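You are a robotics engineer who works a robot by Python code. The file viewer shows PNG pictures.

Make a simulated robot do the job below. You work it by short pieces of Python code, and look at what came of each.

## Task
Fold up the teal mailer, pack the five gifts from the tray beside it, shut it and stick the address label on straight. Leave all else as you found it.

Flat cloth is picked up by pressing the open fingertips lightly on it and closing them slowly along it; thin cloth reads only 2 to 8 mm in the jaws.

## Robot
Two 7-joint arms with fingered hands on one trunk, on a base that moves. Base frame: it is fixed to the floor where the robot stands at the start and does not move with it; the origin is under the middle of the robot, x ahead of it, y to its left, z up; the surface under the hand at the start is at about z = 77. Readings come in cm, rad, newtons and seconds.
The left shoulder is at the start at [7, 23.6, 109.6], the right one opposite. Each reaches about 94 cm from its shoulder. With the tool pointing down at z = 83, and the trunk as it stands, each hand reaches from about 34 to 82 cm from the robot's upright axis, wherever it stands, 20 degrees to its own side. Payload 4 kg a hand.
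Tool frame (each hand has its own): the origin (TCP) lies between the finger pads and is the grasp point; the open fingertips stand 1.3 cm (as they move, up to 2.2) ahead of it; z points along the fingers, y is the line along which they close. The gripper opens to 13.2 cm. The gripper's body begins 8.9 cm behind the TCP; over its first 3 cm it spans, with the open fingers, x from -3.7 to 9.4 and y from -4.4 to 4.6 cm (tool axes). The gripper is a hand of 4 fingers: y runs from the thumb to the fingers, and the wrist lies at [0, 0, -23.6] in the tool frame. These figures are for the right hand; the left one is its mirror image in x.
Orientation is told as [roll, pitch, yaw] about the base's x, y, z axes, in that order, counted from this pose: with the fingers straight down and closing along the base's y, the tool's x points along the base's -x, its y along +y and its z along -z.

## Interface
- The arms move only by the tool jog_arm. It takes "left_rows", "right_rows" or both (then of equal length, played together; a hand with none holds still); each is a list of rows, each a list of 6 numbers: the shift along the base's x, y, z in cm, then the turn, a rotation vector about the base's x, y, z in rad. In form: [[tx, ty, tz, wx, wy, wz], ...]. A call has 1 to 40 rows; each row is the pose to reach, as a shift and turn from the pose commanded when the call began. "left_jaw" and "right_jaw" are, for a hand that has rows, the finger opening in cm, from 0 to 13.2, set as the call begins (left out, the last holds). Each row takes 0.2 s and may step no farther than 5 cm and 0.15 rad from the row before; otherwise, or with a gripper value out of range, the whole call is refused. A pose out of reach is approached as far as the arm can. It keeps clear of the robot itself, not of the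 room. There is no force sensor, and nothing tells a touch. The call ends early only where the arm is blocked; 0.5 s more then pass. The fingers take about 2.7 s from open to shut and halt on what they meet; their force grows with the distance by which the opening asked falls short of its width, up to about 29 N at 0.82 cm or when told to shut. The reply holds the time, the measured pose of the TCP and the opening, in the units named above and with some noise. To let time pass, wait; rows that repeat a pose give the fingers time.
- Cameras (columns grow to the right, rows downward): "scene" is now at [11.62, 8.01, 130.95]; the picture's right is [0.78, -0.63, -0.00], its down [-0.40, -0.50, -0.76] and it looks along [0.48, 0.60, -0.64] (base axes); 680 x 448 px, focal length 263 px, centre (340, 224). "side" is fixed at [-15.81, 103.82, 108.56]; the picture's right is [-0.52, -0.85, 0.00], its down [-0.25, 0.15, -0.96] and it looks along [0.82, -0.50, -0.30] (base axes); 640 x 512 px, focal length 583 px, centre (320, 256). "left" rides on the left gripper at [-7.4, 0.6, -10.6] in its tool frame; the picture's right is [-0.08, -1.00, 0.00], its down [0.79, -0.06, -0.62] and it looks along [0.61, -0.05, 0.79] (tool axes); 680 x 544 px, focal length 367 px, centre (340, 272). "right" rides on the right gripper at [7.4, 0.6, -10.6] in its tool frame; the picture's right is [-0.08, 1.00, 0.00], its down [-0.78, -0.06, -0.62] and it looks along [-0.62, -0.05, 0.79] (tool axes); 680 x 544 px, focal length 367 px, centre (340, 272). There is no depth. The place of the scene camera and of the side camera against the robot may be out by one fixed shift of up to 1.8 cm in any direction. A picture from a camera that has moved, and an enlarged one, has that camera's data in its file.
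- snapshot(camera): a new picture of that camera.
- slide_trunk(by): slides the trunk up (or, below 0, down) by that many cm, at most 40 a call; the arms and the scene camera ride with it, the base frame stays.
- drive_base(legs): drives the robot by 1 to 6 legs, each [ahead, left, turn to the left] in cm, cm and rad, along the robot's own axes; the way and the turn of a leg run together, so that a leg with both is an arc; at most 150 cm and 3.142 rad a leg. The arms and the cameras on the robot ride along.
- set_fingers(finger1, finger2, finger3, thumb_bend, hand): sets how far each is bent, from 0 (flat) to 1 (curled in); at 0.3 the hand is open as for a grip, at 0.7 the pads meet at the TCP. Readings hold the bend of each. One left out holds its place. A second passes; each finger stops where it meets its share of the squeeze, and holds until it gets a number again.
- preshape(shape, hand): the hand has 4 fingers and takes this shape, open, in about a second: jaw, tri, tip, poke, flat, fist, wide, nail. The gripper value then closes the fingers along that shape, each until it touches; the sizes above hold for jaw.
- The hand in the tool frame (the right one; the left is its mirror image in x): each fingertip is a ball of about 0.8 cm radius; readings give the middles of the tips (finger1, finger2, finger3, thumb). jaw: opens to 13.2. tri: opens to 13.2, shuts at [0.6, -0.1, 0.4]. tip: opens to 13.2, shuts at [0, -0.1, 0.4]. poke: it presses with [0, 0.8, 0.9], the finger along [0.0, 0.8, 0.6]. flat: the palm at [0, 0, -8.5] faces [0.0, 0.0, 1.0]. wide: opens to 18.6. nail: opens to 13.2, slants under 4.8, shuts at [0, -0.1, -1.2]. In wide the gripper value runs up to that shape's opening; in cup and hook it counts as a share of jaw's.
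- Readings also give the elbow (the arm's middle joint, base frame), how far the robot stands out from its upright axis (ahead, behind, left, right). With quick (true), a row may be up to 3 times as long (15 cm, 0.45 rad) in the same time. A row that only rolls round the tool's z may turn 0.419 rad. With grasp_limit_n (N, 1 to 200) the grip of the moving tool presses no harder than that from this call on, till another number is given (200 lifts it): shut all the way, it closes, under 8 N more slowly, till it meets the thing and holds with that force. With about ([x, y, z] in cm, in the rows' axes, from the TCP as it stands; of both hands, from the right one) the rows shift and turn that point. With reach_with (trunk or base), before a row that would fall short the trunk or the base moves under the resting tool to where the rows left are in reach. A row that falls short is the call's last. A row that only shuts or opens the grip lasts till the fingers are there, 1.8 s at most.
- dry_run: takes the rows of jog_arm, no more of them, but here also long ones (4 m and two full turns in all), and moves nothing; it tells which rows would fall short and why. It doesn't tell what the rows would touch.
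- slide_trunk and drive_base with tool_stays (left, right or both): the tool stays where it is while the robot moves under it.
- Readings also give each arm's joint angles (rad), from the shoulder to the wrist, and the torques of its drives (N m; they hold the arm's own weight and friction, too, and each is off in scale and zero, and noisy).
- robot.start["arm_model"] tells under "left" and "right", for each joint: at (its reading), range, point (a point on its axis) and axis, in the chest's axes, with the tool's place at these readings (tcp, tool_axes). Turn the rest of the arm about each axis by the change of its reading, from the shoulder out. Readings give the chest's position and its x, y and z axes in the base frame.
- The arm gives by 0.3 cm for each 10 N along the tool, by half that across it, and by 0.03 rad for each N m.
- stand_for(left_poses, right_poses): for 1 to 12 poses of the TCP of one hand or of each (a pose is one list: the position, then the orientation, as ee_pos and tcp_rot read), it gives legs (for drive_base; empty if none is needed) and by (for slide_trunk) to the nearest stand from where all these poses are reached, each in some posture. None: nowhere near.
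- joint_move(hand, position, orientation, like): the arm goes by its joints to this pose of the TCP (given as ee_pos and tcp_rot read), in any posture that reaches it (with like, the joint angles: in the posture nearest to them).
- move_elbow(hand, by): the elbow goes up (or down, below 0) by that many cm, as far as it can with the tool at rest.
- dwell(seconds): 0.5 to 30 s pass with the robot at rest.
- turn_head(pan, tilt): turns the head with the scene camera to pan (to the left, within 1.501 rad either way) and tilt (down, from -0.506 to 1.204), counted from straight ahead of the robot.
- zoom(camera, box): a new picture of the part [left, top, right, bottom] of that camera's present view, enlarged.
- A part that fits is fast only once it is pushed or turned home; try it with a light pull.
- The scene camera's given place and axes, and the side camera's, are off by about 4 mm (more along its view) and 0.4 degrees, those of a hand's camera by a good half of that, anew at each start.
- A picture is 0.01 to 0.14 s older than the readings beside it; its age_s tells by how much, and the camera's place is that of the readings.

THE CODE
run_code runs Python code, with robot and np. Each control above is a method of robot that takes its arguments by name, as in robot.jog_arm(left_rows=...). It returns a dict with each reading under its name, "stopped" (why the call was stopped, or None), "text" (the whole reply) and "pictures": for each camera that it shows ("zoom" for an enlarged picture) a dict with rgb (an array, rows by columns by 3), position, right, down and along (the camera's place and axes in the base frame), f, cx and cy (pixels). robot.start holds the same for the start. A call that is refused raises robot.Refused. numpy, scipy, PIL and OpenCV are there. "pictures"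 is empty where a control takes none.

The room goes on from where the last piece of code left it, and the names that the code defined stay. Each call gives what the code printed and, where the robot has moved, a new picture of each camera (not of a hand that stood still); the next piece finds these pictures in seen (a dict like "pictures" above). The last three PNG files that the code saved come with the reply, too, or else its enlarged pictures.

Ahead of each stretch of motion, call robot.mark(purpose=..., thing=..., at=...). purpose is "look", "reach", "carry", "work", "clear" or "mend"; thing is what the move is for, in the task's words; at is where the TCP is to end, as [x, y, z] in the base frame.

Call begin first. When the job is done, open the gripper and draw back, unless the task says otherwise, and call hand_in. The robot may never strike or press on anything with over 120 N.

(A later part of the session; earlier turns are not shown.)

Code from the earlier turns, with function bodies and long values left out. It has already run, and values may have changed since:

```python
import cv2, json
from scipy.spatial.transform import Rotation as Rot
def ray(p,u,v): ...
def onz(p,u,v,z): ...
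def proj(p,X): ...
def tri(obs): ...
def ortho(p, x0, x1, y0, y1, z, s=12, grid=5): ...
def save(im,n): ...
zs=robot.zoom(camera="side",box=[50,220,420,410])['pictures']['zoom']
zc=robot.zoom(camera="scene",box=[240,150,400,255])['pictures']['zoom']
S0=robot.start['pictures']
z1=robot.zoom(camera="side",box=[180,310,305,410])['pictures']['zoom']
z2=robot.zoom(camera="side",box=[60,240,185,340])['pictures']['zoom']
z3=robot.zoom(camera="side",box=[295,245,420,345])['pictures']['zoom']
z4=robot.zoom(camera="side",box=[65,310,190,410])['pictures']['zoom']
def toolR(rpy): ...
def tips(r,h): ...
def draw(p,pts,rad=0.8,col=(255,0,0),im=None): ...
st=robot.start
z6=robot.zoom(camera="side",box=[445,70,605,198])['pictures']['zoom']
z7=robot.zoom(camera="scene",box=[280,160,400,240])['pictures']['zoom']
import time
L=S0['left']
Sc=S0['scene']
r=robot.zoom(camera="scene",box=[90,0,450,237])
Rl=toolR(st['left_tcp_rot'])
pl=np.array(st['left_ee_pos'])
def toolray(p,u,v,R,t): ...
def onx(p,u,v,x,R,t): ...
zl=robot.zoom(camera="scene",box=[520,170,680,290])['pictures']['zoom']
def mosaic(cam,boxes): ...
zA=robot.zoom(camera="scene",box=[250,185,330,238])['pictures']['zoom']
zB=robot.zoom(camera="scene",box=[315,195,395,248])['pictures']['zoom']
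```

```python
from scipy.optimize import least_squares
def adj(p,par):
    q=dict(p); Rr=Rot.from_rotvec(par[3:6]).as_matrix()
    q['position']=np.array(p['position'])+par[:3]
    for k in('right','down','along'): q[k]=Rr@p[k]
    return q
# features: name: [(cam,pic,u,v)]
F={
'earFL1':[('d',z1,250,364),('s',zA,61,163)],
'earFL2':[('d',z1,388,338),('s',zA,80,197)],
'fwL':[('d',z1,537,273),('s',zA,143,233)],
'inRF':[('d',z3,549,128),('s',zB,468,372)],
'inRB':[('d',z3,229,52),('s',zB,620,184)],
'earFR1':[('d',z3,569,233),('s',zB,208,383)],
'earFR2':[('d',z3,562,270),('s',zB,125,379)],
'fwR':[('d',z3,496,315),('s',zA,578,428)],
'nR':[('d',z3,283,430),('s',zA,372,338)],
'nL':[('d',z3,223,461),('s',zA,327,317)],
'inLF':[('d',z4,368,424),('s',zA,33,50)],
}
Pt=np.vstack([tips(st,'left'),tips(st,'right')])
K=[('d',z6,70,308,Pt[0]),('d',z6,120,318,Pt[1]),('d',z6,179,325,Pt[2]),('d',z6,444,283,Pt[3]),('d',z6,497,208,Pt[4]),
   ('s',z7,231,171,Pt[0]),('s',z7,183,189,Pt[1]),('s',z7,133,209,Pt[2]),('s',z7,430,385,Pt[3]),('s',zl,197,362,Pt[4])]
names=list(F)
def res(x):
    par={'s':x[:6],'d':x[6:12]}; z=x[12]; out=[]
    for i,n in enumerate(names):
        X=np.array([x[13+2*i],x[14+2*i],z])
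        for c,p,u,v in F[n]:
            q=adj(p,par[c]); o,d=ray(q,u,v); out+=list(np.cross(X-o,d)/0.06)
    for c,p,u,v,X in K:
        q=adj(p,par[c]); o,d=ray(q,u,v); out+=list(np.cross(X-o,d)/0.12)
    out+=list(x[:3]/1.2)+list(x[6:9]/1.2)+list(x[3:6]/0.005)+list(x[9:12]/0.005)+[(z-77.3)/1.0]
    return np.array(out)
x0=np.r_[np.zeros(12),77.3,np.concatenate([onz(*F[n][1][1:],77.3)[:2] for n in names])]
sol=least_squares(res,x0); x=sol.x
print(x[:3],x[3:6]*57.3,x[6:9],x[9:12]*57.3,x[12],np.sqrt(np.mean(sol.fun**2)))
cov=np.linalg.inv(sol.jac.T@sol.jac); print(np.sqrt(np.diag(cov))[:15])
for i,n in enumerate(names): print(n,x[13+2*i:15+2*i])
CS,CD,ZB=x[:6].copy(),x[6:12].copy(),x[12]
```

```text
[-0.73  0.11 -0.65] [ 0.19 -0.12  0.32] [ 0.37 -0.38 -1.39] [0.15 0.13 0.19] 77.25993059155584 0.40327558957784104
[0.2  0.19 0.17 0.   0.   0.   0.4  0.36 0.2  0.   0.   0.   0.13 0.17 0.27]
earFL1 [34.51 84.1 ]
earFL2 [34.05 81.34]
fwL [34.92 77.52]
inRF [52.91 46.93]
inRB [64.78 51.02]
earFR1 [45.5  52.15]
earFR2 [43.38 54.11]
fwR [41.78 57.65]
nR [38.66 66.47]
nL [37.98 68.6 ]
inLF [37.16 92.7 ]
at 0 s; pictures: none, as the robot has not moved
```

```python
def Rz(a): return Rot.from_rotvec([0,0,a]).as_matrix()
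class Fr:
    def __init__(s,o,yaw): s.o=np.array(o,float); s.yaw=yaw; s.R=Rz(yaw)
    def w(s,p): return np.asarray(p,float)@s.R.T+s.o
    def l(s,p): return (np.asarray(p,float)-s.o)@s.R
def orthoF(p,fr,u0,u1,v0,v1,w,s=16,grid=5):
    H=int((u1-u0)*s);W=int((v1-v0)*s)
    vv,uu=np.meshgrid(v1-(np.arange(W)+.5)/s,u1-(np.arange(H)+.5)/s)
    uv=proj(p,fr.w(np.stack([uu,vv,np.full_like(uu,w)],-1))).astype(np.float32)
    im=cv2.remap(np.ascontiguousarray(p['rgb']),uv[...,0]-.5,uv[...,1]-.5,cv2.INTER_CUBIC)
    if grid:
        for u in np.arange(np.ceil(u0/grid)*grid,u1,grid):
            r=int((u1-u)*s); cv2.putText(im,"%g"%u,(0,r),0,.4,(255,255,0),1)
            for v in np.arange(np.ceil(v0/grid)*grid,v1,grid):
                cv2.drawMarker(im,(int((v1-v)*s),r),(255,255,0),0,5,1)
        for v in np.arange(np.ceil(v0/grid)*grid,v1,grid):
            cv2.putText(im,"%g"%v,(int((v1-v)*s),10),0,.4,(255,255,0),1)
    return im
a=np.array([34.92,77.52]);b=np.array([41.78,57.65])
d=np.array([37.16,92.7])-np.array([52.91,46.93]); yaw=np.arctan2(d[1],d[0])-np.pi/2; print(np.degrees(yaw),np.linalg.norm(a-b),np.linalg.norm(d))
n=np.array([np.cos(yaw),np.sin(yaw)])
mid=(np.array([37.16,92.7])+np.array([52.91,46.93]))/2+n*12.55/2
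B0=Fr([*mid,77.0],yaw); print(B0.o)
def side(p): return adj(p,CD)
for nm,pp in dict(earFL1=(z1,250,364),earFL2=(z1,388,338),fwL=(z1,537,273),earFLin=(z1,124,291),earFLroot=(z1,333,192),earFLroot2=(z1,528,274),s1=(z1,193,127),s2=(z1,206,121),s3=(z1,291,154),s4=(z1,277,161),t1=(z1,2,48),t2=(z1,15,41),t3=(z1,88,71),t4=(z1,74,78),outLF=(z1,89,302),inLF0=(z1,75,297),baseFL=(z1,318,191),
   inLF=(z4,368,424),inLB=(z4,33,231),tab1=(z4,56,253),tab2=(z4,113,291),tab3=(z4,244,363),tab4=(z4,309,405),outLB=(z4,296,120),
   dust1=(z2,41,282),dust2=(z2,133,324),dust3=(z2,230,333),dust4=(z2,315,332),dust5=(z2,438,317),dust0=(z2,183,216),lidL=(z2,175,209),tuck0=(z2,187,204),tuck1=(z2,119,174),tuck2=(z2,150,149),tuck3=(z2,550,43),earBL1=(z2,233,419),earBL2=(z2,294,375),earBL3=(z2,413,331),earBL4=(z2,325,464),baseBL=(z2,562,387)).items():
    print(nm,B0.l(onz(side(pp[0]),pp[1],pp[2],77.27))[:2])
save(orthoF(side(zs),B0,-16,35,-27,27,0.27,s=18),'a.png')
save(orthoF(adj(zc,CS),B0,-16,35,-27,27,0.27,s=18),'b.png')
for nm,(u,v) in dict(cFL=(320,461),cBL=(0,283),cFR=(625,229)).items(): print(nm,B0.l(onz(side(S0['side']),u,v,77)))
for nm,(u,v) in dict(cFL=(215,222),cFR=(590,432)).items(): print(nm,B0.l(onz(adj(S0['scene'],CS),u,v,77)))
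for nm,(u,v) in dict(e1=(130,194),e2=(390,127),e3=(670,56)).items(): print(nm,B0.l(onz(L,u,v,77)))
print(B0.l([0,0,0]))
```

```text
18.988947980343056 21.02085868845514 48.40408453839407
[50.97 71.86 77.  ]
earFL1 [-11.54  16.94]
earFL2 [-12.89  14.45]
fwL [-13.32  10.51]
earFLin [-7.24 16.59]
earFLroot [-7.21 10.64]
earFLroot2 [-13.2   10.66]
s1 [-2.2 10.4]
s2 [-2.18  9.99]
s3 [-5.04  9.92]
s4 [-5.07 10.37]
t1 [ 4.98 10.41]
t2 [5.09 9.93]
t3 [2.23 9.93]
t4 [ 2.16 10.42]
outLF [-7.05 17.36]
inLF0 [-6.66 17.41]
baseFL [-6.92 10.82]
inLF [-6.33 24.24]
inLB [ 6.25 24.29]
tab1 [ 4.9  24.49]
tab2 [ 2.38 24.59]
tab3 [-2.41 24.48]
tab4 [-4.83 24.57]
outLB [ 6.89 17.46]
dust1 [24.16 15.28]
dust2 [19.33 15.26]
dust3 [16.76 13.95]
dust4 [15.1  12.48]
dust5 [13.5   9.78]
dust0 [26.06  9.94]
lidL [26.8   9.77]
tuck0 [26.93  9.31]
tuck1 [31.02  9.19]
tuck2 [32.5   7.34]
tuck3 [32.49 -7.67]
earBL1 [11.62 16.93]
earBL2 [12.93 14.44]
earBL3 [13.16 10.78]
earBL4 [ 7.54 16.95]
baseBL [ 7.03 10.54]
cFL [-26.64  20.55   0.  ]
cBL [37.57 18.99  0.  ]
cFR [-26.68 -75.66   0.  ]
cFL [-25.5   21.31   0.  ]
cFR [-27.51 -75.31   0.  ]
e1 [-26.51  -1.09   0.  ]
e2 [-26.62 -26.32   0.  ]
e3 [-26.8  -48.04   0.  ]
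[-71.58 -51.36 -77.  ]
at 0 s; pictures: a.png, b.png
```

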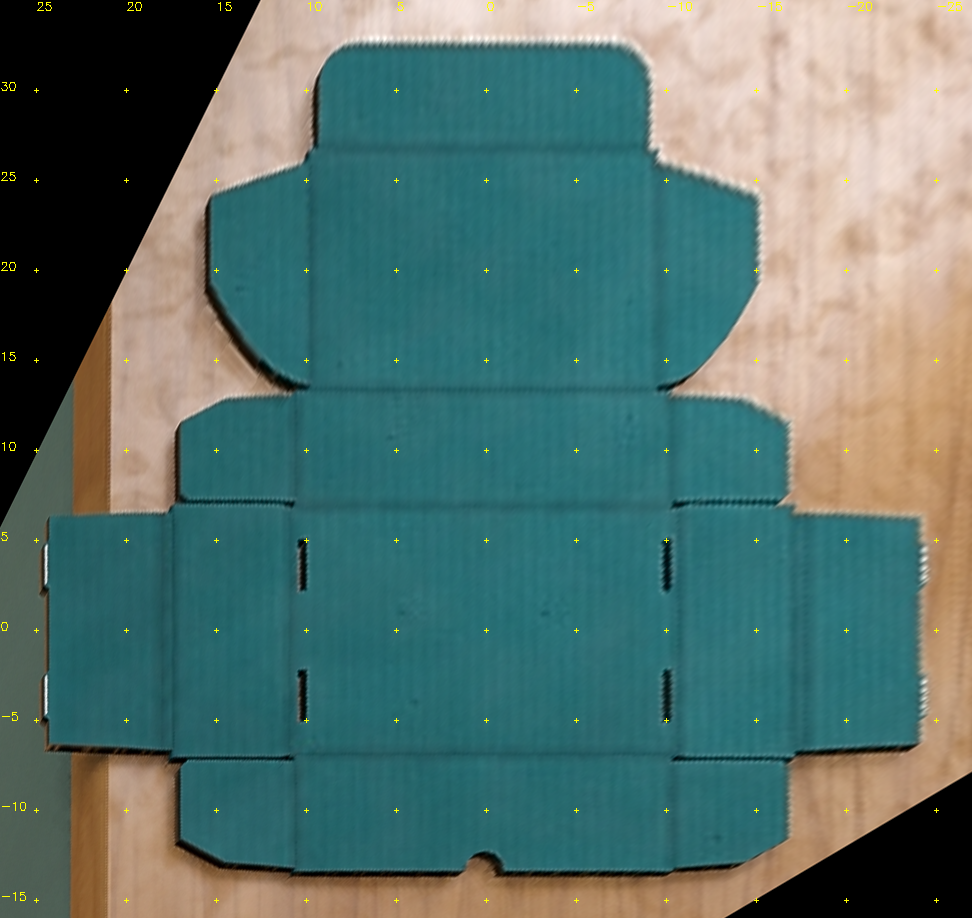

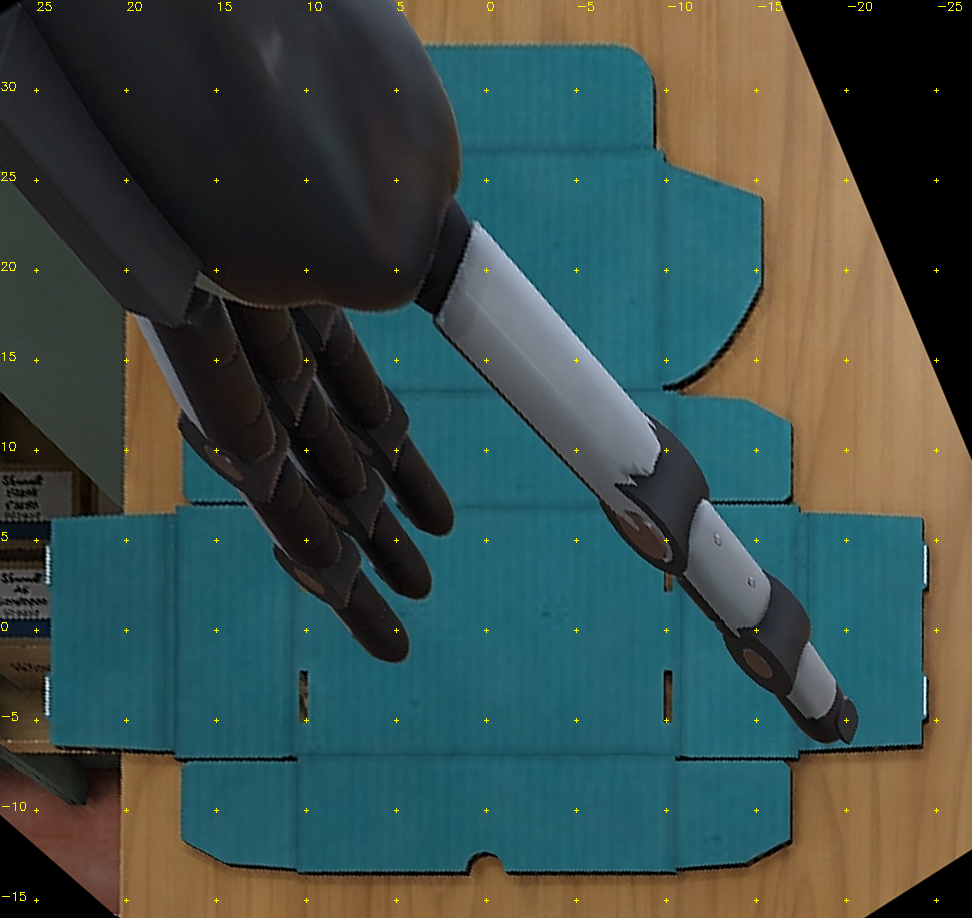

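```python
lib=r'''
import numpy as np, cv2
from scipy.spatial.transform import Rotation as Rot, Slerp
from scipy.optimize import least_squares
def rv(a): return Rot.from_rotvec(a).as_matrix()
def Rx(a): return rv([a,0,0])
def Ry(a): return rv([0,a,0])
def Rz(a): return rv([0,0,a])
D=np.radians
R0=np.diag([-1.,1,-1])
def skew(a): return np.array([[0,-a[2],a[1]],[a[2],0,-a[0]],[-a[1],a[0],0]])
class Arm:
    def __init__(s,m):
        s.at=np.array(m['at']);s.ax=np.array(m['axis']);s.ax/=np.linalg.norm(s.ax,axis=1)[:,None]
        s.pt=np.array(m['point']);s.lo,s.hi=np.array(m['range']).T;s.tcp=np.array(m['tcp']);s.Rt=np.array(m['tool_axes']).T
        s.K=[skew(a) for a in s.ax]; s.K2=[k@k for k in s.K]
    def fk(s,q,full=False):
        R=np.eye(3);t=np.zeros(3);P=[];A=[]
        for i in range(7):
            P.append(R@s.pt[i]+t);A.append(R@s.ax[i])
            d=q[i]-s.at[i];Ri=np.eye(3)+np.sin(d)*s.K[i]+(1-np.cos(d))*s.K2[i]
            t=t+R@(s.pt[i]-Ri@s.pt[i]);R=R@Ri
        p=R@s.tcp+t
        return (p,R@s.Rt,np.array(P),np.array(A)) if full else (p,R@s.Rt)
    def jac(s,q):
        p,R,P,A=s.fk(q,True); return p,R,np.vstack([np.cross(A,p-P).T,A.T])
    def ik(s,p,R,q,it=120,null=0.3):
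        q=np.array(q,float);mid=(s.lo+s.hi)/2;hw=(s.hi-s.lo)/2
        for k in range(it):
            pp,RR,J=s.jac(q); e=np.r_[(p-pp)/30,Rot.from_matrix(R@RR.T).as_rotvec()]; J=J.copy();J[:3]/=30
            Ji=J.T@np.linalg.inv(J@J.T+2e-3*np.eye(6))
            g=-((q-mid)/hw)**5*(null if k<it-15 else 0)
            dq=Ji@e+(np.eye(7)-np.linalg.pinv(J)@J)@g
            m=np.abs(dq).max()
            if m>.25:dq*=.25/m
            q=np.clip(q+dq,s.lo,s.hi)
            if m<1e-3 and np.linalg.norm(e)<1e-3: break
        pp,RR=s.fk(q)
        return q,np.linalg.norm(p-pp)+30*np.linalg.norm(Rot.from_matrix(R@RR.T).as_rotvec())
    def margin(s,q): return np.minimum(q-s.lo,s.hi-q)
# finger model in the tool frame
LK=np.array([5.1,3.2,2.4])
def fang(b): return D(np.array([35,21,8.])+(b-.3)/.4*np.array([-23,-46,-58.]))
def digit(b,x,sg):
    a=fang(b); y=3+np.r_[0,np.cumsum(LK*np.sin(a))]; z=-9+np.r_[0,np.cumsum(LK*np.cos(a))]
    if sg<0: y=y+.17; z=z-.1
    return np.c_[np.full(4,x),sg*y,z]
def hand_spheres(h,b):
    m=1 if h=='right' else -1; S=[];N=[]
    for nm,bb,x,sg in(('f1',b[0],2.3*m,1),('f2',b[1],0,1),('f3',b[2],-2.3*m,1),('th',b[3],0,-1)):
        J=digit(bb,x,sg)
        for i,(n,r0,r1) in enumerate(((5,1.05,1.0),(3,.95,.95),(3,.85,.82))):
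            for k in range(n): S.append([*(J[i]+(J[i+1]-J[i])*k/n),1.15 if k==0 else r0+(r1-r0)*k/n]);N.append(nm+'pmd'[i])
        S.append([*J[3],.8]);N.append(nm+'T')
    for x in(-2,0,2):
        for y in(-2.8,0,2.8):
            for z in(-10.6,-12.8): S.append([x,y,z,1.8]);N.append('palm')
    for z in(-15,-17.5,-20,-23.6): S.append([0,0,z,3.6 if z>-21 else 4.5]);N.append('wrist')
    S.append([7.9*m,.6,-11.4,1.9]);N.append('cam');S.append([5*m,.6,-12,1.2]);N.append('cam')
    return np.array(S),N
# box: panels as polygons in the flat blank, with a tree of creases
def mir(P): return [(u,-v) for u,v in P]
ear=[(7.25,10.55),(7.25,16.7),(7.5,16.95),(11.6,16.95),(12.95,14.45),(13.15,10.55)]
dust=[(13.5,9.7),(13.9,11),(15.1,12.5),(16.8,13.95),(19.3,15.3),(24.15,15.3),(26.1,9.7)]
PAN={'base':(None,None,None,[(-6.9,-10.8),(6.9,-10.8),(6.9,10.8),(-6.9,10.8)]),
'front':('base',(-6.9,0),(0,1),[(-6.9,-10.5),(-6.9,10.5),(-13.35,10.5),(-13.35,-10.5)]),
'back':('base',(6.9,0),(0,-1),[(6.9,-10.5),(6.9,10.5),(13.35,10.5),(13.35,-10.5)]),
'lid':('back',(13.35,0),(0,-1),[(13.35,-9.7),(13.35,9.7),(26.75,9.7),(26.75,-9.7)]),
'tuck':('lid',(26.75,0),(0,-1),[(26.75,-9.3),(26.75,9.3),(31,9.2),(32.5,7.5),(32.5,-7.5),(31,-9.2)])}
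for s_,n_ in((1,'L'),(-1,'R')):
    f_=(lambda P:P) if s_>0 else mir
    PAN['eB'+n_]=('back',(0,10.55*s_),(s_,0),f_(ear))
    PAN['eF'+n_]=('front',(0,10.55*s_),(s_,0),f_([(-u,v) for u,v in ear]))
    PAN['d'+n_]=('lid',(0,9.7*s_),(s_,0),f_(dust))
    PAN['o'+n_]=('base',(0,10.8*s_),(s_,0),f_([(-6.95,10.8),(6.95,10.8),(6.95,17.3),(-6.95,17.3)]))
    PAN['s'+n_]=('o'+n_,(0,17.3*s_),(s_,0),f_([(-6.6,17.3),(6.6,17.3),(6.6,17.95),(-6.6,17.95)]))
    PAN['i'+n_]=('s'+n_,(0,17.95*s_),(s_,0),f_([(-6.6,17.95),(6.6,17.95),(6.3,24.25),(-6.3,24.25)]))
def panel_T(ang):
    T={}
    for n,(par,p,a,P) in PAN.items():
        if par is None: T[n]=(np.eye(3),np.array([0,0,.15]));continue
        Ri=rv(np.array([*a,0.])*D(ang.get(n,0)));p=np.array([*p,0.]);R,t=T[par]
        T[n]=(R@Ri,t+R@(p-Ri@p))
    return T
def ppt(ang,n,u,v,w=0):
    R,t=panel_T(ang)[n]; return R@np.array([u,v,w])+t
def polyd(P,X):
    P=np.array(P);Q=np.roll(P,-1,0);E=Q-P;d=X[:,None,:2]-P
    t=np.clip((d*E).sum(-1)/(E*E).sum(-1),0,1);e=np.linalg.norm(d-t[...,None]*E,axis=-1).min(1)
    c=E[:,0]*d[...,1]-E[:,1]*d[...,0];ins=(c>=0).all(1)|(c<=0).all(1)
    return np.hypot(np.where(ins,0,e),X[:,2])
def clear(h,b,p,R,ang,edge=None,thr=0.6,skip=()):
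    S,N=hand_spheres(h,b);X=S[:,:3]@R.T+p;out={}
    for n,(Rp,t) in panel_T(ang).items():
        if n in skip: continue
        d=polyd(PAN[n][3],(X-t)@Rp)-S[:,3]-.15;i=d.argmin()
        if d[i]<thr: out[n]=(N[i],round(float(d[i]),2))
    e=edge or(-99,99)
    q=np.c_[e[0]-X[:,0],X[:,1]-e[1],X[:,2]];d=np.linalg.norm(np.maximum(q,0),axis=1)+np.minimum(q.max(1),0)-S[:,3];i=d.argmin()
    if d[i]<thr: out['table']=(N[i],round(float(d[i]),2))
    return out
def hh(bl,pl,Rl,br,pr,Rr):
    A,NA=hand_spheres('left',bl);B,NB=hand_spheres('right',br)
    d=np.linalg.norm((A[:,:3]@Rl.T+pl)[:,None]-(B[:,:3]@Rr.T+pr),axis=-1)-A[:,3:4]-B[:,3]
    i,j=np.unravel_index(d.argmin(),d.shape);return NA[i],NB[j],round(float(d[i,j]),1)
def ori(az,tilt,roll=0):
    "z leans by tilt from straight down toward azimuth az; roll 0: fingers on the upper/leading side, thumb beneath"
    return Rz(D(az))@Ry(-D(tilt))@Rz(D(-90))@R0@Rz(D(roll))
'''
open('/workdir/lib0.py','w').write(lib); exec(lib)
ARM={h:Arm(st['arm_model'][h]) for h in('left','right')}
for b in(0,.1,.3,.45,.5,.7,1): print(b,digit(b,0,1)[1:,1:].ravel())
print(ori(-90,70))
TH=lambda b:digit(b,0,-1)[3]
FG=lambda b:digit(b,0,1)[3]
def at(pt,R,off): return np.array(pt,float)-R@off
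keys={'left':{
 'front0':(at((-12,5,-1.2),ori(-40,70),TH(.45)),ori(-40,70)),
 'front1':(at((-5,5,4.5),ori(-40,70),TH(.45)),ori(-40,70)),
 'lid0':(at((22,13.5,-1.2),ori(-70,70),TH(.45)),ori(-70,70)),
 'lid1':(at((2,12,15),ori(-90,70),TH(.45)),ori(-90,70)),
 'earA':(np.array([0,14,4.]),ori(-90,50,90)),
 'earB':(np.array([0,14,4.]),ori(-90,50,-90)),
 'ear1':(at((8.5,15.5,3),ori(-90,70),TH(.45)),ori(-90,70)),
 'side0':(at((0,21,-1.2),ori(-90,60),TH(.45)),ori(-90,60)),
 'pinch':(np.array([-1,10.3,3.]),ori(-90,0)),
 'hold':(np.array([0,-3,1.5]),ori(-90,30)),
},'right':{
 'drag0':(np.array([22.8+3,-8.2,1.5]),ori(45,35)),
 'hold':(np.array([2,0,1.5]),ori(45,35)),
 'earA':(np.array([0,-14,4.]),ori(90,50,-90)),
 'earB':(np.array([0,-14,4.]),ori(90,50,90)),
 'ear1':(at((8.5,-15.5,3),ori(90,70),TH(.45)),ori(90,70)),
 'side0':(at((-5,-20,-1.2),ori(30,70),TH(.45)),ori(30,70)),
 'side1':(at((0,-12,5),ori(90,60),TH(.45)),ori(90,60)),
 'pinch':(np.array([-1,-10.3,3.]),ori(90,0)),
}}
rng=np.random.default_rng(0)
def best(h,p,R,n=5):
    A=ARM[h];bq=None;bm=-9
    for k in range(n):
        q0=A.at if k==0 else (A.lo+A.hi)/2+(rng.random(7)-.5)*(A.hi-A.lo)*.7
        q,e=A.ik(p,R,q0,it=70)
        m=A.margin(q).min() if e<.3 else -e
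        if m>bm: bm,bq=m,q
    return bq,bm
t0=time.time()
for du,dv,cz in[(44,0,110),(50,0,110),(56,0,110),(50,0,120),(50,0,102)]:
    print('stand',du,dv,cz)
    for h in keys:
        print('  ',h,' '.join('%s %.2f'%(k,best(h,p+np.array([du,dv,77-cz]),R)[1]) for k,(p,R) in keys[h].items()))
print(time.time()-t0)
```

```text
0 [ 7.03 -5.88  9.67 -4.07 11.55 -2.57]
0.1 [ 6.7  -5.49  8.92 -3.19 10.37 -1.27]
0.3 [ 5.93 -4.82  7.07 -1.83  7.41  0.54]
0.45 [ 5.27 -4.43  5.47 -1.24  4.9   1.09]
0.5 [ 5.03 -4.32  4.92 -1.12  4.06  1.12]
0.7 [ 4.06 -4.01  2.71 -1.11  0.87  0.43]
1 [ 2.53 -3.92 -0.22 -2.3  -2.62 -2.44]
[[ 1.    0.    0.  ]
 [ 0.   -0.34 -0.94]
 [-0.    0.94 -0.34]]
stand 44 0 110
   left front0 -9.00 front1 -9.00 lid0 1.07 lid1 0.45 earA 0.45 earB -5.46 ear1 0.77 side0 0.58 pinch -6.56 hold 0.46
   right drag0 0.50 hold 0.26 earA 0.45 earB 0.45 ear1 0.78 side0 -5.20 side1 0.41 pinch 0.28
stand 50 0 110
   left front0 -5.29 front1 -2.55 lid0 0.65 lid1 0.66 earA 0.57 earB 0.44 ear1 0.65 side0 0.77 pinch 0.27 hold 0.47
   right drag0 0.51 hold 0.42 earA 0.59 earB 0.47 ear1 0.71 side0 0.05 side1 0.61 pinch 0.28
stand 56 0 110
   left front0 0.06 front1 0.14 lid0 0.61 lid1 0.72 earA 0.56 earB 0.42 ear1 0.63 side0 0.60 pinch 0.26 hold 0.46
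   right drag0 0.53 hold 0.45 earA 0.62 earB 0.43 ear1 0.67 side0 0.20 side1 0.65 pinch 0.26
stand 50 0 120
   left front0 0.21 front1 0.18 lid0 0.73 lid1 0.70 earA 0.60 earB 0.49 ear1 0.69 side0 0.70 pinch 0.28 hold 0.49
   right drag0 0.62 hold 0.55 earA 0.66 earB 0.52 ear1 0.92 side0 0.31 side1 0.74 pinch 0.28
stand 50 0 102
   left front0 -9.00 front1 -9.00 lid0 -1.98 lid1 0.64 earA 0.53 earB 0.43 ear1 0.05 side0 0.54 pinch 0.26 hold 0.45
   right drag0 0.45 hold 0.39 earA 0.54 earB 0.42 ear1 0.70 side0 -8.66 side1 0.57 pinch 0.26
5.886321067810059
at 0 s; pictures: none, as the robot has not moved
```

```python
T=Fr(B0.o,B0.yaw)
def leg(r,goal,yaw):
    x,y,h=r['robot x, y, heading']; d=Rz(-h)[:2,:2]@(np.array(goal[:2])-[x,y]); th=yaw-h
    if abs(th)>1e-3:
        V=np.array([[np.sin(th),-(1-np.cos(th))],[1-np.cos(th),np.sin(th)]])/th; d=np.linalg.solve(V,d)
    return [float(d[0]),float(d[1]),float(th)]
goal=T.w([-74.8,5,0]); lg=leg(st,goal,T.yaw); print(goal,lg)
robot.mark(purpose="reach",thing="teal mailer",at=[float(v) for v in T.w([-18.8,6.7,32])])
r=robot.turn_head(pan=0.0,tilt=0.95)
r=robot.slide_trunk(by=10)
r=robot.drive_base(legs=[lg]); print(r['text'])
```

```text
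[-21.39  52.25  77.  ] [-12.629852919270053, 55.42809897935922, 0.3304196637469138]
clock: 7.4
left_ee_pos: [-1.96, 104.06, 108.7]
left_tcp_rot: [-0.003, 0.002, 0.35]
left_width: 13.17
left_shape: jaw
left_bend: [0.3, 0.3, 0.3, 0.3]
left_fingertips: [[-2.28, 7.45, 0.45], [-0.09, 7.45, 0.54], [2.3, 7.44, 0.52], [-0.06, -7.66, 0.37]]
left_joint angles: [0.14, 2.349, 0.009, 2.176, -1.194, 0.712, -2.447]
left_joint torques: [6.54, 10.32, 7.67, -2.71, 0.0, 0.08, -0.03]
left_elbow: [-31.55, 98.96, 144.36]
right_ee_pos: [30.6, 72.33, 109.05]
right_tcp_rot: [-0.002, 0.002, 0.348]
right_width: 13.19
right_shape: jaw
right_bend: [0.3, 0.3, 0.3, 0.3]
right_fingertips: [[2.3, 7.39, 0.51], [0.05, 7.46, 0.57], [-2.24, 7.38, 0.5], [-0.02, -7.54, 0.39]]
right_joint angles: [2.199, -0.014, -1.939, 1.225, -1.463, 0.712, 1.159]
right_joint torques: [18.39, 4.61, 4.49, -6.42, -0.23, 0.23, 0.05]
right_elbow: [19.02, 45.08, 138.88]
trunk travel left (down, up): [-67.5, 26.5]
robot x, y, heading: [-20.99, 51.34, 0.348]
stands out: [61.3, 28.8, 56.8, 29.8]
chest position: [-21.18, 51.91, 119.62]
chest axes: [[0.94, 0.3413, -0.0028], [-0.3413, 0.94, -0.002], [0.002, 0.0028, 1.0]]
head pan, tilt: [-0.002, 0.948]
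at 7 s; pictures: scene, right, left, side
```

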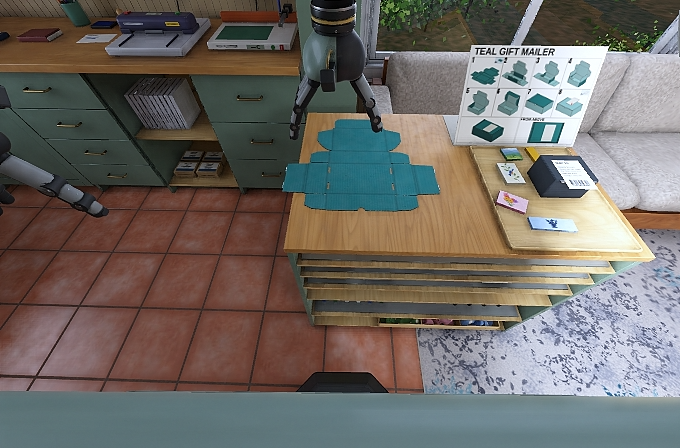

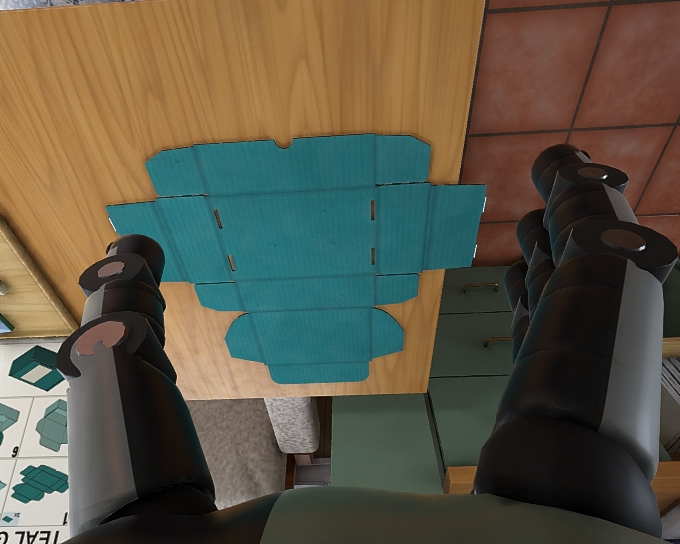

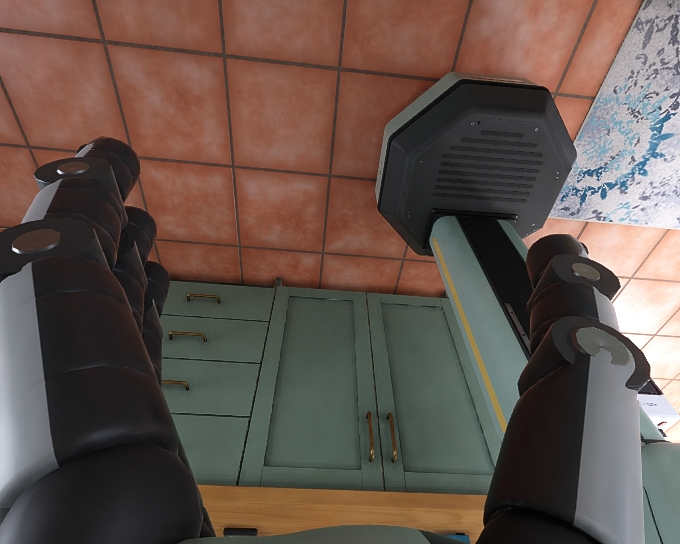

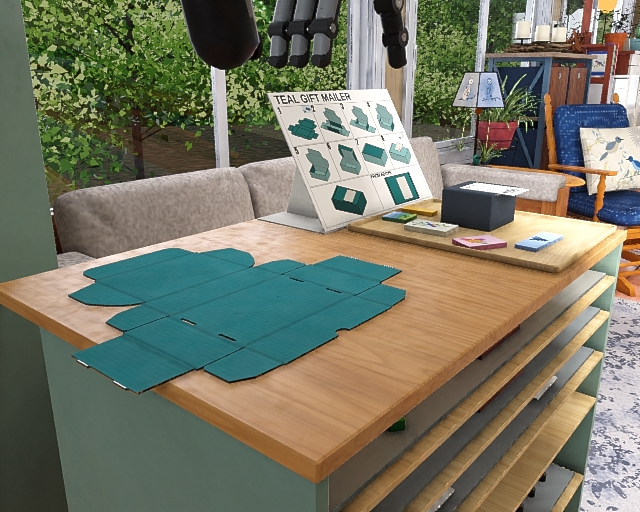

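```python
def overlay(p,fr,ang,col=(255,255,0),im=None):
    im=np.ascontiguousarray(p['rgb']).copy() if im is None else im
    for n,(R,t) in panel_T(ang).items():
        P=np.c_[np.array(PAN[n][3]),np.full(len(PAN[n][3]),.15)]@R.T+t
        X=fr.w(P)
        if ((X-p['position'])@p['along']).min()<1: continue
        cv2.polylines(im,[(proj(p,X)*16-8).astype(np.int32)],True,col,1,cv2.LINE_AA,4)
    return im
zs1=robot.zoom(camera="scene",box=[270,105,450,224])['pictures']['zoom']
zr1=robot.zoom(camera="right",box=[90,100,500,428])['pictures']['zoom']
zf1=robot.zoom(camera="scene",box=[270,60,410,152])['pictures']['zoom']
print({a:b for a,b in zs1.items() if a!='rgb'})
save(overlay(zs1,B0,{}),'a.png'); save(overlay(zr1,B0,{}),'b.png'); save(draw(zf1,tips(r,'right')),'c.png')
r1=r
```

```text
{'position': array([ -8.57,  56.49, 138.08]), 'right': array([ 0.34, -0.94,  0.  ]), 'down': array([-0.77, -0.28, -0.58]), 'along': array([ 0.55,  0.2 , -0.81]), 'f': 991.8, 'cx': 264.7, 'cy': 448.0, 'age_s': 0.046}
at 7 s; pictures: a.png, b.png, c.png
```

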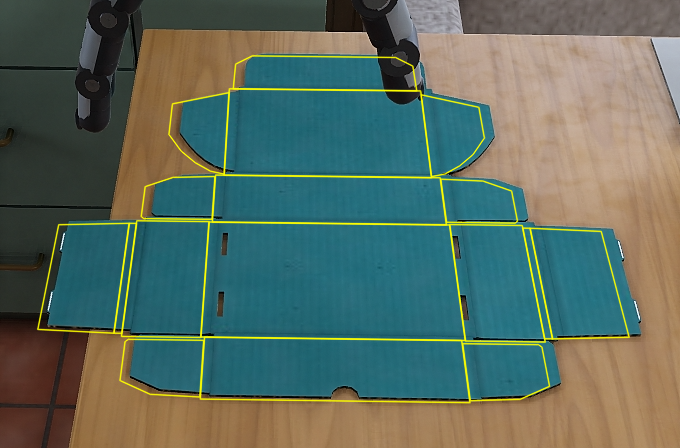

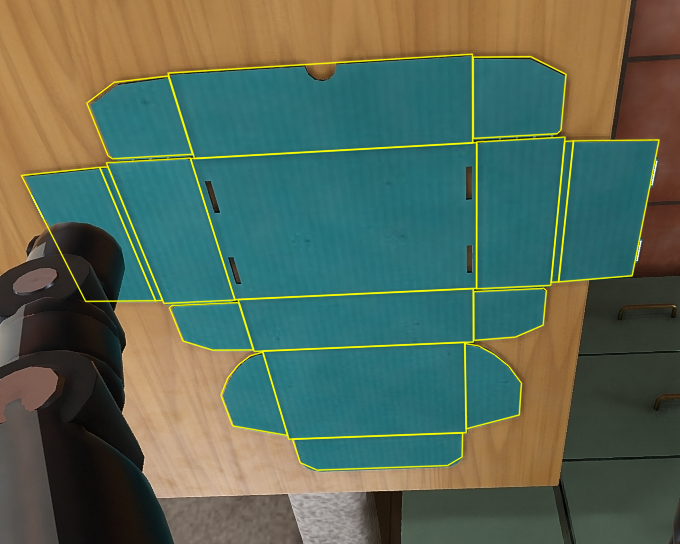

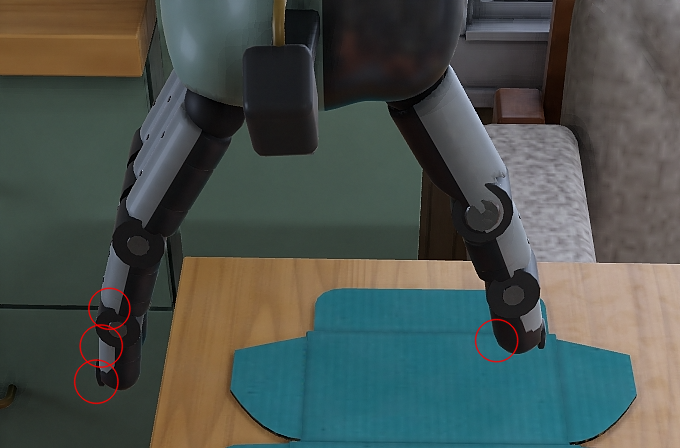

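```python
def adjc(p,par):
    q=dict(p); M=np.array([p['right'],p['down'],p['along']]).T
    q['position']=np.array(p['position'])+M@par[:3]; M2=M@rv(par[3:6])
    q['right'],q['down'],q['along']=M2.T
    return q
Pr=tips(r1,'right')
K2=[(z7,231,171,Pt[0],.12),(z7,183,189,Pt[1],.12),(z7,133,209,Pt[2],.12),(z7,430,385,Pt[3],.12),(zl,197,362,Pt[4],.15),(zf1,120,369,Pr[0],.08),(zf1,520,332,Pr[3],.08)]
for i,n in enumerate(names):
    c,p,u,v=F[n][1]; K2.append((p,u,v,np.array([*x[13+2*i:15+2*i],77.27]),.15))
for (u,v),X in [((221,304),(-3.62,10.15)),((225,244),(3.62,10.15)),((464,307),(-3.62,-10.15)),((456,247),(3.62,-10.15)),((48,325),(-6.3,24.25)),((640,333),(-6.3,-24.25)),((612,229),(6.3,-24.25)),((181,102),(24.15,15.3)),((489,104),(24.15,-15.3)),((130,374),(-11.6,16.95)),((561,382),(-11.6,-16.95))]:
    K2.append((zs1,u,v,B0.w([*X,.27]),.08))
def res2(par):
    out=[]
    for p,u,v,X,s in K2:
        o,d=ray(adjc(p,par),u,v); out+=list(np.cross(X-o,d)/s)
    return np.r_[out,par[:3]/1.5,par[3:]/.008]
s2=least_squares(res2,np.zeros(6)); CSc=s2.x; print(CSc[:3],CSc[3:]*57.3,np.sqrt(np.mean(s2.fun**2)))
def scene(p): return adjc(p,CSc)
save(overlay(scene(zs1),B0,{}),'a.png')
zk=robot.zoom(camera="scene",box=[450,38,620,150])['pictures']['zoom']
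zt=robot.zoom(camera="scene",box=[460,135,660,267])['pictures']['zoom']
save(zk['rgb'],'b.png'); save(zt['rgb'],'c.png')
print(T.l(onz(r1['pictures']['right'],487,2,77)),T.l(onz(r1['pictures']['right'],428,392,77)))
```

```text
[-0.8   0.61 -0.05] [ 0.15 -0.08 -0.08] 0.6242916714576209
Traceback (most recent call last):
  File "code16", line 24, in <module>
    print(T.l(onz(r1['pictures']['right'],487,2,77)),T.l(onz(r1['pictures']['right'],428,392,77)))
                  ~~~~~~~~~~~~~~^^^^^^^^^
KeyError: 'right'
at 7 s; pictures: a.png, b.png, c.png
```

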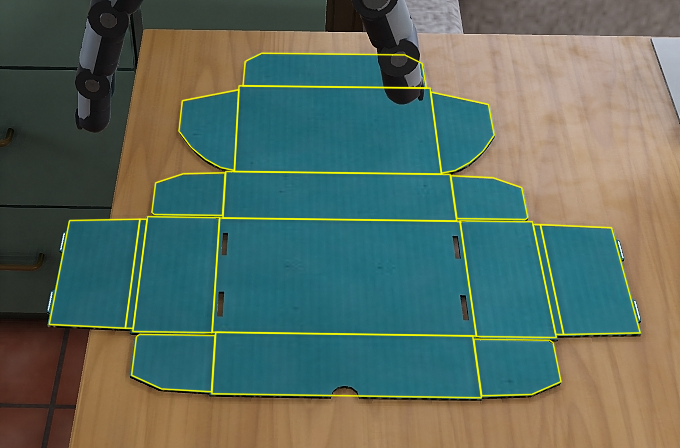

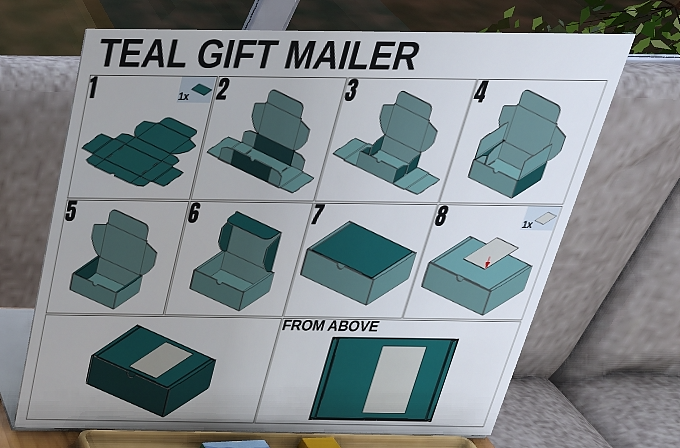

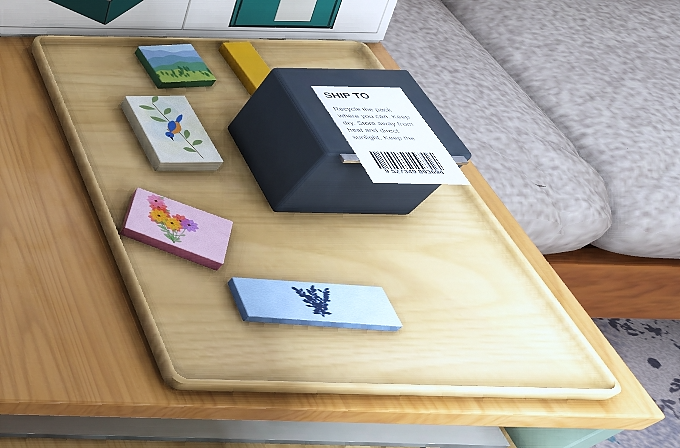

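```python
lib1=r'''
from scipy.interpolate import CubicHermiteSpline, PchipInterpolator
CMD={}; LAST={}
def sync(r,hands=('left','right')):
    for h in hands: CMD[h]=(np.array(r[h+'_ee_pos'],float),toolR(r[h+'_tcp_rot']))
def herm(t,Y,tt):
    Y=np.asarray(Y,float); d=PchipInterpolator(t,Y).derivative()(t) if len(t)>2 else np.zeros_like(Y)
    d[0]=0; d[-1]=0
    return CubicHermiteSpline(t,Y,d)(tt)
def path(h,fr,keys,off=(0,0,0),start=None):
    "keys: (dt, point in fr, R in fr); gives world TCP poses every 0.2 s"
    p0,Rs=start or CMD[h]; off=np.array(off,float)
    t=[0];P=[p0+Rs@off];RR=[Rs]
    for dt,p,R in keys:
        t.append(t[-1]+dt);P.append(P[-1] if p is None else fr.w(p));RR.append(RR[-1] if R is None else fr.R@R)
    t=np.array(t);n=int(np.ceil(t[-1]/.2-1e-6));tt=np.minimum(np.arange(1,n+1)*.2,t[-1])
    X=herm(t,P,tt)
    cum=np.r_[0,np.cumsum([Rot.from_matrix(b@a.T).magnitude()+1e-7 for a,b in zip(RR,RR[1:])])]
    s=np.clip(herm(t,cum,tt),0,cum[-1]);Q=Slerp(cum,Rot.from_matrix(np.array(RR)))(s).as_matrix()
    return [(x-q@off,q) for x,q in zip(X,Q)]
def torows(c,W):
    rows=[];prev=np.zeros(3)
    for p,R in W:
        w=Rot.from_matrix(R@c[1].T).as_rotvec();a=np.linalg.norm(w)
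        if a>1e-6:
            w2=w*(a-2*np.pi)/a
            if np.linalg.norm(w2-prev)<np.linalg.norm(w-prev): w=w2
        prev=w;rows.append([float(v) for v in np.r_[p-c[0],w]])
    return rows
def steps(c,W):
    A=[c]+list(W)
    return round(max(np.linalg.norm(b[0]-a[0]) for a,b in zip(A,A[1:])),2),round(max(Rot.from_matrix(b[1]@a[1].T).magnitude() for a,b in zip(A,A[1:])),3)
def pad(Ws):
    n=max(len(W) for W in Ws.values()); return {h:list(W)+[W[-1]]*(n-len(W)) for h,W in Ws.items()},n
def dry(**Ws):
    Ws,n=pad(Ws); k=int(np.ceil(n/40)); idx=list(range(n-1,-1,-k))[::-1]
    print(n,'rows',{h:steps(CMD[h],W) for h,W in Ws.items()})
    r=robot.dry_run(**{h+'_rows':[torows(CMD[h],W)[i] for i in idx] for h,W in Ws.items()}); print(r['text']); return r
def brief(r,hands,fr):
    for h in hands:
        p=np.array(r[h+'_ee_pos']);R=toolR(r[h+'_tcp_rot'])
        print(h,'tcp',fr.l(p),'err',(p-CMD[h][0])@fr.R,'rot err',Rot.from_matrix(R@CMD[h][1].T).as_rotvec()@fr.R*57.3,'w',r[h+'_width'],r[h+'_bend'])
        print('   tips',fr.l(tips(r,h)).round(2).tolist(),'\n   q',r[h+'_joint angles'],'tq',r[h+'_joint torques'])
def play(left=None,right=None,fr=None,quiet=False,**kw):
    Ws,n=pad({h:W for h,W in(('left',left),('right',right)) if W})
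    for h,W in Ws.items():
        a,b=steps(CMD[h],W); assert a<4.99 and b<.1495,(h,a,b)
    k=int(np.ceil(n/40));cuts=np.linspace(0,n,k+1).round().astype(int)
    for i,j in zip(cuts,cuts[1:]):
        r=robot.jog_arm(**{h+'_rows':torows(CMD[h],W[i:j]) for h,W in Ws.items()},**kw); kw={}
        LAST['r']=r
        if r['stopped']:
            print('STOPPED',r['stopped'],r['text']); sync(r,Ws); return r
        for h,W in Ws.items(): CMD[h]=W[j-1]
    if not quiet:
        print('clock',r['clock']); brief(r,Ws,fr or T)
        extra=[l for l in r['text'].split('\n') if ':' not in l or l.split(':')[0] not in r]
        if extra: print(extra)
    return r
def chk(h,W,fr,b,ang,edge=None,thr=.4,skip=(),every=1):
    for i,(p,R) in enumerate(W):
        if i%every: continue
        a=ang[i] if isinstance(ang,list) else ang; bb=b[i] if np.ndim(b)==2 else b
        c=clear(h,bb,fr.l(p),fr.R.T@R,a,edge,thr,skip)
        if c: print(h,i,c)
def simq(h,W,q0,r):
    A=ARM[h];C=np.array(r['chest axes']).T
    if abs(C[1,0]-np.sin(r['robot x, y, heading'][2]))>.05: C=C.T
    c=np.array(r['chest position']);q=np.array(q0,float);out=[]
    for p,R in W:
        q,e=A.ik(C.T@(p-c),C.T@R,q,it=20);out.append((q.copy(),e,A.margin(q).min()))
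    return out
'''
open('/workdir/lib1.py','w').write(lib1); exec(lib1)
sync(r1)
rs=seen['right']; print(T.l(onz(rs,487,2,77)),T.l(onz(rs,428,392,77)),T.l(onz(scene(zs1),143,30,77)),T.l(onz(scene(zs1),70,446,77)))
sc=scene(seen['scene']); print(T.l(onz(sc,284,250,77)),T.l(onz(sc,480,254,77)))
BW=Fr(T.w([-22.8,8.2,0]),T.yaw)
Rh=ori(90,0); print(Rh)
Wr=path('right',T,[(2.4,(0,-8.4,4.5),Rh),(1.0,(0,-8.4,1.45),Rh)])
print(T.l(CMD['left'][0]))
Rf=ori(-40,70)
Wl=path('left',BW,[(2.2,(-19,30,25),ori(175,5)),(2.2,(-19,22,16),ori(-95,30)),(2.4,(-18.5,10,2),Rf)],off=TH(.45))
d=dry(left=Wl,right=Wr)
print([(np.round(q,2).tolist(),round(e,2)) for q,e,m in simq('left',Wl,r1['left_joint angles'],r1)[::6]])
```

```text
[-24.54  20.98   0.  ] [37.37 20.78  0.  ] [37.04 20.42  0.  ] [-18.35  20.99   0.  ]
[-27.02  20.99   0.  ] [-27.26 -30.65   0.  ]
[[-1.  0.  0.]
 [ 0.  1.  0.]
 [ 0.  0. -1.]]
[-39.57  47.67  31.7 ]
34 rows {'left': (np.float64(1.67), 0.178), 'right': (np.float64(4.44), 0.002)}
left hand would fall short: row 11, 12, 25, 26, 27, 28, 29, 30, 31, 32, 33, 34 (row 11: joint 4, 5 at its end (1 is at the shoulder); short by 1.1 cm and 0.087 rad; another posture of the arm reaches the last pose; with reach_with the robot looks for a place from which the rows are in reach)
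right hand would fall short: row 10, 11, 12, 13, 14, 15, 16, 17, 18, 19, 20, 21, 22, 23, 24, 25, 26, 27, 28, 29, 30, 31, 32, 33, 34 (row 10: joint 3 at its end (1 is at the shoulder); short by 2.5 cm and 0.0 rad; another posture of the arm reaches the last pose; with reach_with the robot looks for a place from which the rows are in reach)
left fingertips at the last pose, as now bent (base frame): [[8.6, 72.0, 91.0], [9.4, 74.1, 91.0], [10.3, 76.2, 91.0], [4.6, 76.0, 76.9]]
right fingertips at the last pose, as now bent (base frame): [[49.0, 70.0, 78.0], [51.1, 70.7, 78.0], [53.3, 71.5, 78.0], [56.0, 56.6, 78.1]]
[([0.13, 2.38, -0.01, 2.17, -1.17, 0.73, -2.42], np.float64(0.0)), ([0.2, 2.33, 0.03, 2.38, -1.19, 0.7, -1.47], np.float64(0.0)), ([0.03, 2.24, 0.22, 2.51, -1.1, 0.73, -0.25], np.float64(0.0)), ([-0.17, 2.04, 0.26, 2.45, -0.9, 0.65, 0.7], np.float64(0.0)), ([0.25, 1.8, -0.51, 2.51, -0.55, 0.2, 1.11], np.float64(3.86)), ([-0.0, 1.47, -1.21, 2.51, 0.46, -0.19, 0.56], np.float64(0.75))]
at 7 s; pictures: scene, side
```

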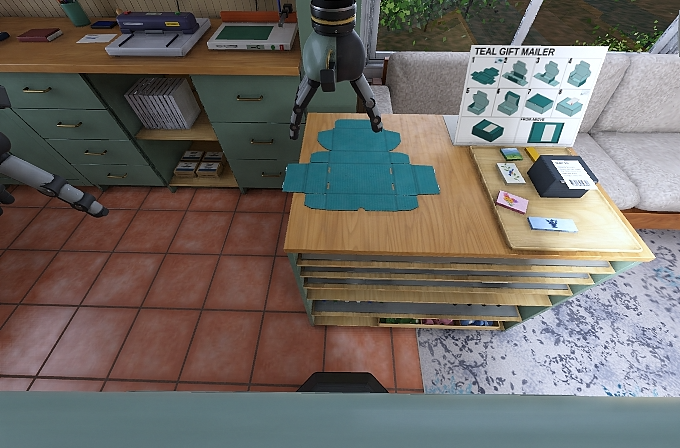

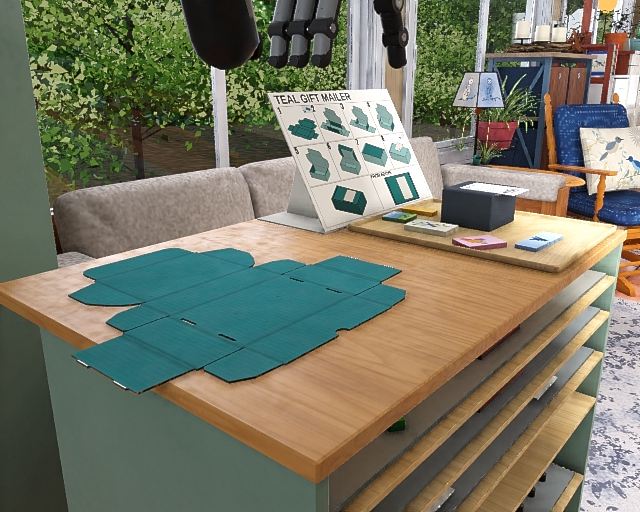

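```python
def dq(h,poses,fr):
    W=[(fr.w(p),fr.R@R) for p,R in poses]
    r=robot.dry_run(**{h+'_rows':torows(CMD[h],W)}); return r['text'].split('\n')[0]
for tl in(0,10,15,20,30):
    R=Ry(-D(tl))@ori(90,0)
    print(tl,dq('right',[((0,-8.4,4.5),R),((0,-8.4,1.4),R),((-22.8,-.2,1.4),R)],T))
for yw in(-30,30):
    R=Rz(D(yw))@ori(90,0)
    print('yaw',yw,dq('right',[((0,-8.4,4.5),R),((0,-8.4,1.4),R),((-22.8,-.2,1.4),R)],T))
for az,tl,b in[(-40,70,.45),(-60,70,.45),(-40,50,.6),(-60,50,.6),(-50,40,.65),(-70,60,.5)]:
    R=ori(az,tl);o=TH(b)
    P=[((-12,36,25),ori(175,0)),((-12,28,18),ori(-95,15)),(at((-17,9,2),R,o),R),(at((-11.7,4,-2),R,o),R),(at((-5,4,5),R,o),R)]
    print(az,tl,dq('left',P,BW))
```

```text
0 right hand would fall short: row 1, 2 (row 1: joint 3 at its end (1 is at the shoulder); short by 5.7 cm and 0.0 rad; another posture of the arm reaches the last pose; with reach_with the robot looks for a place from which the rows are in reach)
10 every row is in reach
15 every row is in reach
20 every row is in reach
30 every row is in reach
yaw -30 right hand would fall short: row 1, 2 (row 1: joint 3 at its end (1 is at the shoulder); short by 5.9 cm and 0.087 rad; another posture of the arm reaches the last pose; with reach_with the robot looks for a place from which the rows are in reach)
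yaw 30 right hand would fall short: row 1, 2 (row 1: joint 3 at its end (1 is at the shoulder); short by 5.9 cm and 0.087 rad; another posture of the arm reaches the last pose; with reach_with the robot looks for a place from which the rows are in reach)
-40 70 every row is in reach
-60 70 every row is in reach
-40 50 left hand would fall short: row 3, 4, 5 (row 3: joint 1, 4 at its end (1 is at the shoulder); short by 7.7 cm and 0.471 rad; another posture of the arm reaches the last pose; with reach_with the robot looks for a place from which the rows are in reach)
-60 50 left hand would fall short: row 3, 4, 5 (row 3: joint 1 at its end (1 is at the shoulder); short by 1.2 cm and 0.052 rad; another posture of the arm reaches the last pose; with reach_with the robot looks for a place from which the rows are in reach)
-50 40 left hand would fall short: row 3, 4, 5 (row 3: joint 1, 2, 4 at its end (1 is at the shoulder); short by 0.8 cm and 0.035 rad; another posture of the arm reaches the last pose; with reach_with the robot looks for a place from which the rows are in reach)
-70 60 left hand would fall short: row 3, 4, 5 (row 3: joint 1 at its end (1 is at the shoulder); short by 1.0 cm and 0.035 rad; another posture of the arm reaches the last pose; with reach_with the robot looks for a place from which the rows are in reach)
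at 7 s; pictures: scene, side
```

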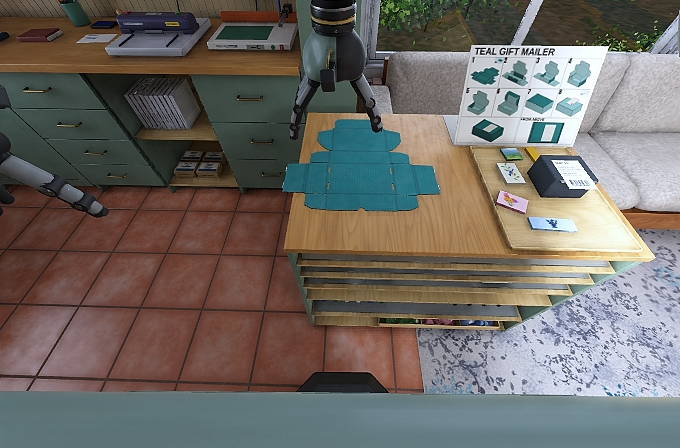

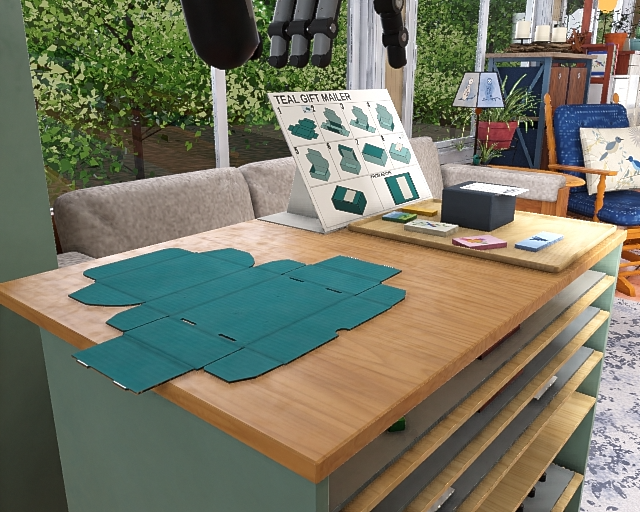

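```python
f1=np.array([2.3,7.39,.51]);thb=np.array([0,-7.54,.39])
Rh=Ry(-D(18))@ori(90,0)
from scipy.optimize import brentq
a=brentq(lambda a:((Rh@Rx(a))@(f1-thb))[2],-.3,.3); Rh=Rh@Rx(a); print(np.degrees(a),Rh@(thb-f1))
Wr=path('right',T,[(3.0,(0,-1,3.5),Rh),(1.2,(0,-1,.3+.8-.3),Rh)],off=f1)
Rf=ori(-45,70)
Wl=path('left',BW,[(2.6,(-6,40,27),ori(175,0)),(2.2,(-11,30,17),ori(-95,15)),(2.2,(-17,11,4),Rf)],off=TH(.45))
d=dry(left=Wl,right=Wr)
chk('right',Wr,T,[.3]*4,{},(-26.9,20.9))
o=TH(.45)
P=[((-12,36,25),ori(175,0)),((-12,28,18),ori(-95,15)),(at((-17,9,2),Rf,o),Rf),(at((-11.7,4,-2),Rf,o),Rf),(at((-5,4,5),Rf,o),Rf)]
for p,R in[((0,22,10),ori(-65,70)),((22,18,-2),ori(-75,70)),((22,13.5,-2),ori(-75,70)),((15,12,11),ori(-85,70)),((2,12,15),ori(-90,70)),((9,17,14),ori(-90,70)),((8.5,15.5,3),ori(-90,70)),((3,9,3),ori(-90,70)),((-8.5,15.5,3),ori(-80,70)),((0,21,-2),ori(-90,65)),((0,12,5),ori(-90,50))]: P.append((at(p,R,o),R))
P+=[((-1,10.3,3),ori(-90,0)),((0,9,2),Ry(-D(18))@ori(-90,0))]
print(dq('left',P,BW))
```

```text
-3.3295293716775203 [  2.42 -14.91  -0.  ]
35 rows {'left': (np.float64(2.28), 0.155), 'right': (np.float64(3.7), 0.032)}
every row is in reach
left fingertips at the last pose, as now bent (base frame): [[9.4, 73.2, 93.0], [10.4, 75.2, 93.0], [11.4, 77.3, 93.0], [5.7, 77.5, 78.9]]
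right fingertips at the last pose, as now bent (base frame): [[51.1, 70.7, 77.9], [53.2, 71.4, 78.6], [55.3, 72.1, 79.3], [58.3, 57.4, 77.8]]
right 18 {'base': ('f1T', 0.07), 'oR': ('thT', 0.05), 'table': ('thT', 0.35)}
right 19 {'base': ('f1T', -0.22), 'oR': ('thT', -0.24), 'table': ('thT', 0.06)}
right 20 {'base': ('f1T', -0.33), 'oR': ('thT', -0.35), 'table': ('thT', -0.05)}
left hand would fall short: row 7 (row 7: the arm is stretched; short by 1.1 cm and 0.0 rad; another posture of the arm reaches the last pose; with reach_with the robot looks for a place from which the rows are in reach)
at 7 s; pictures: scene, side
```

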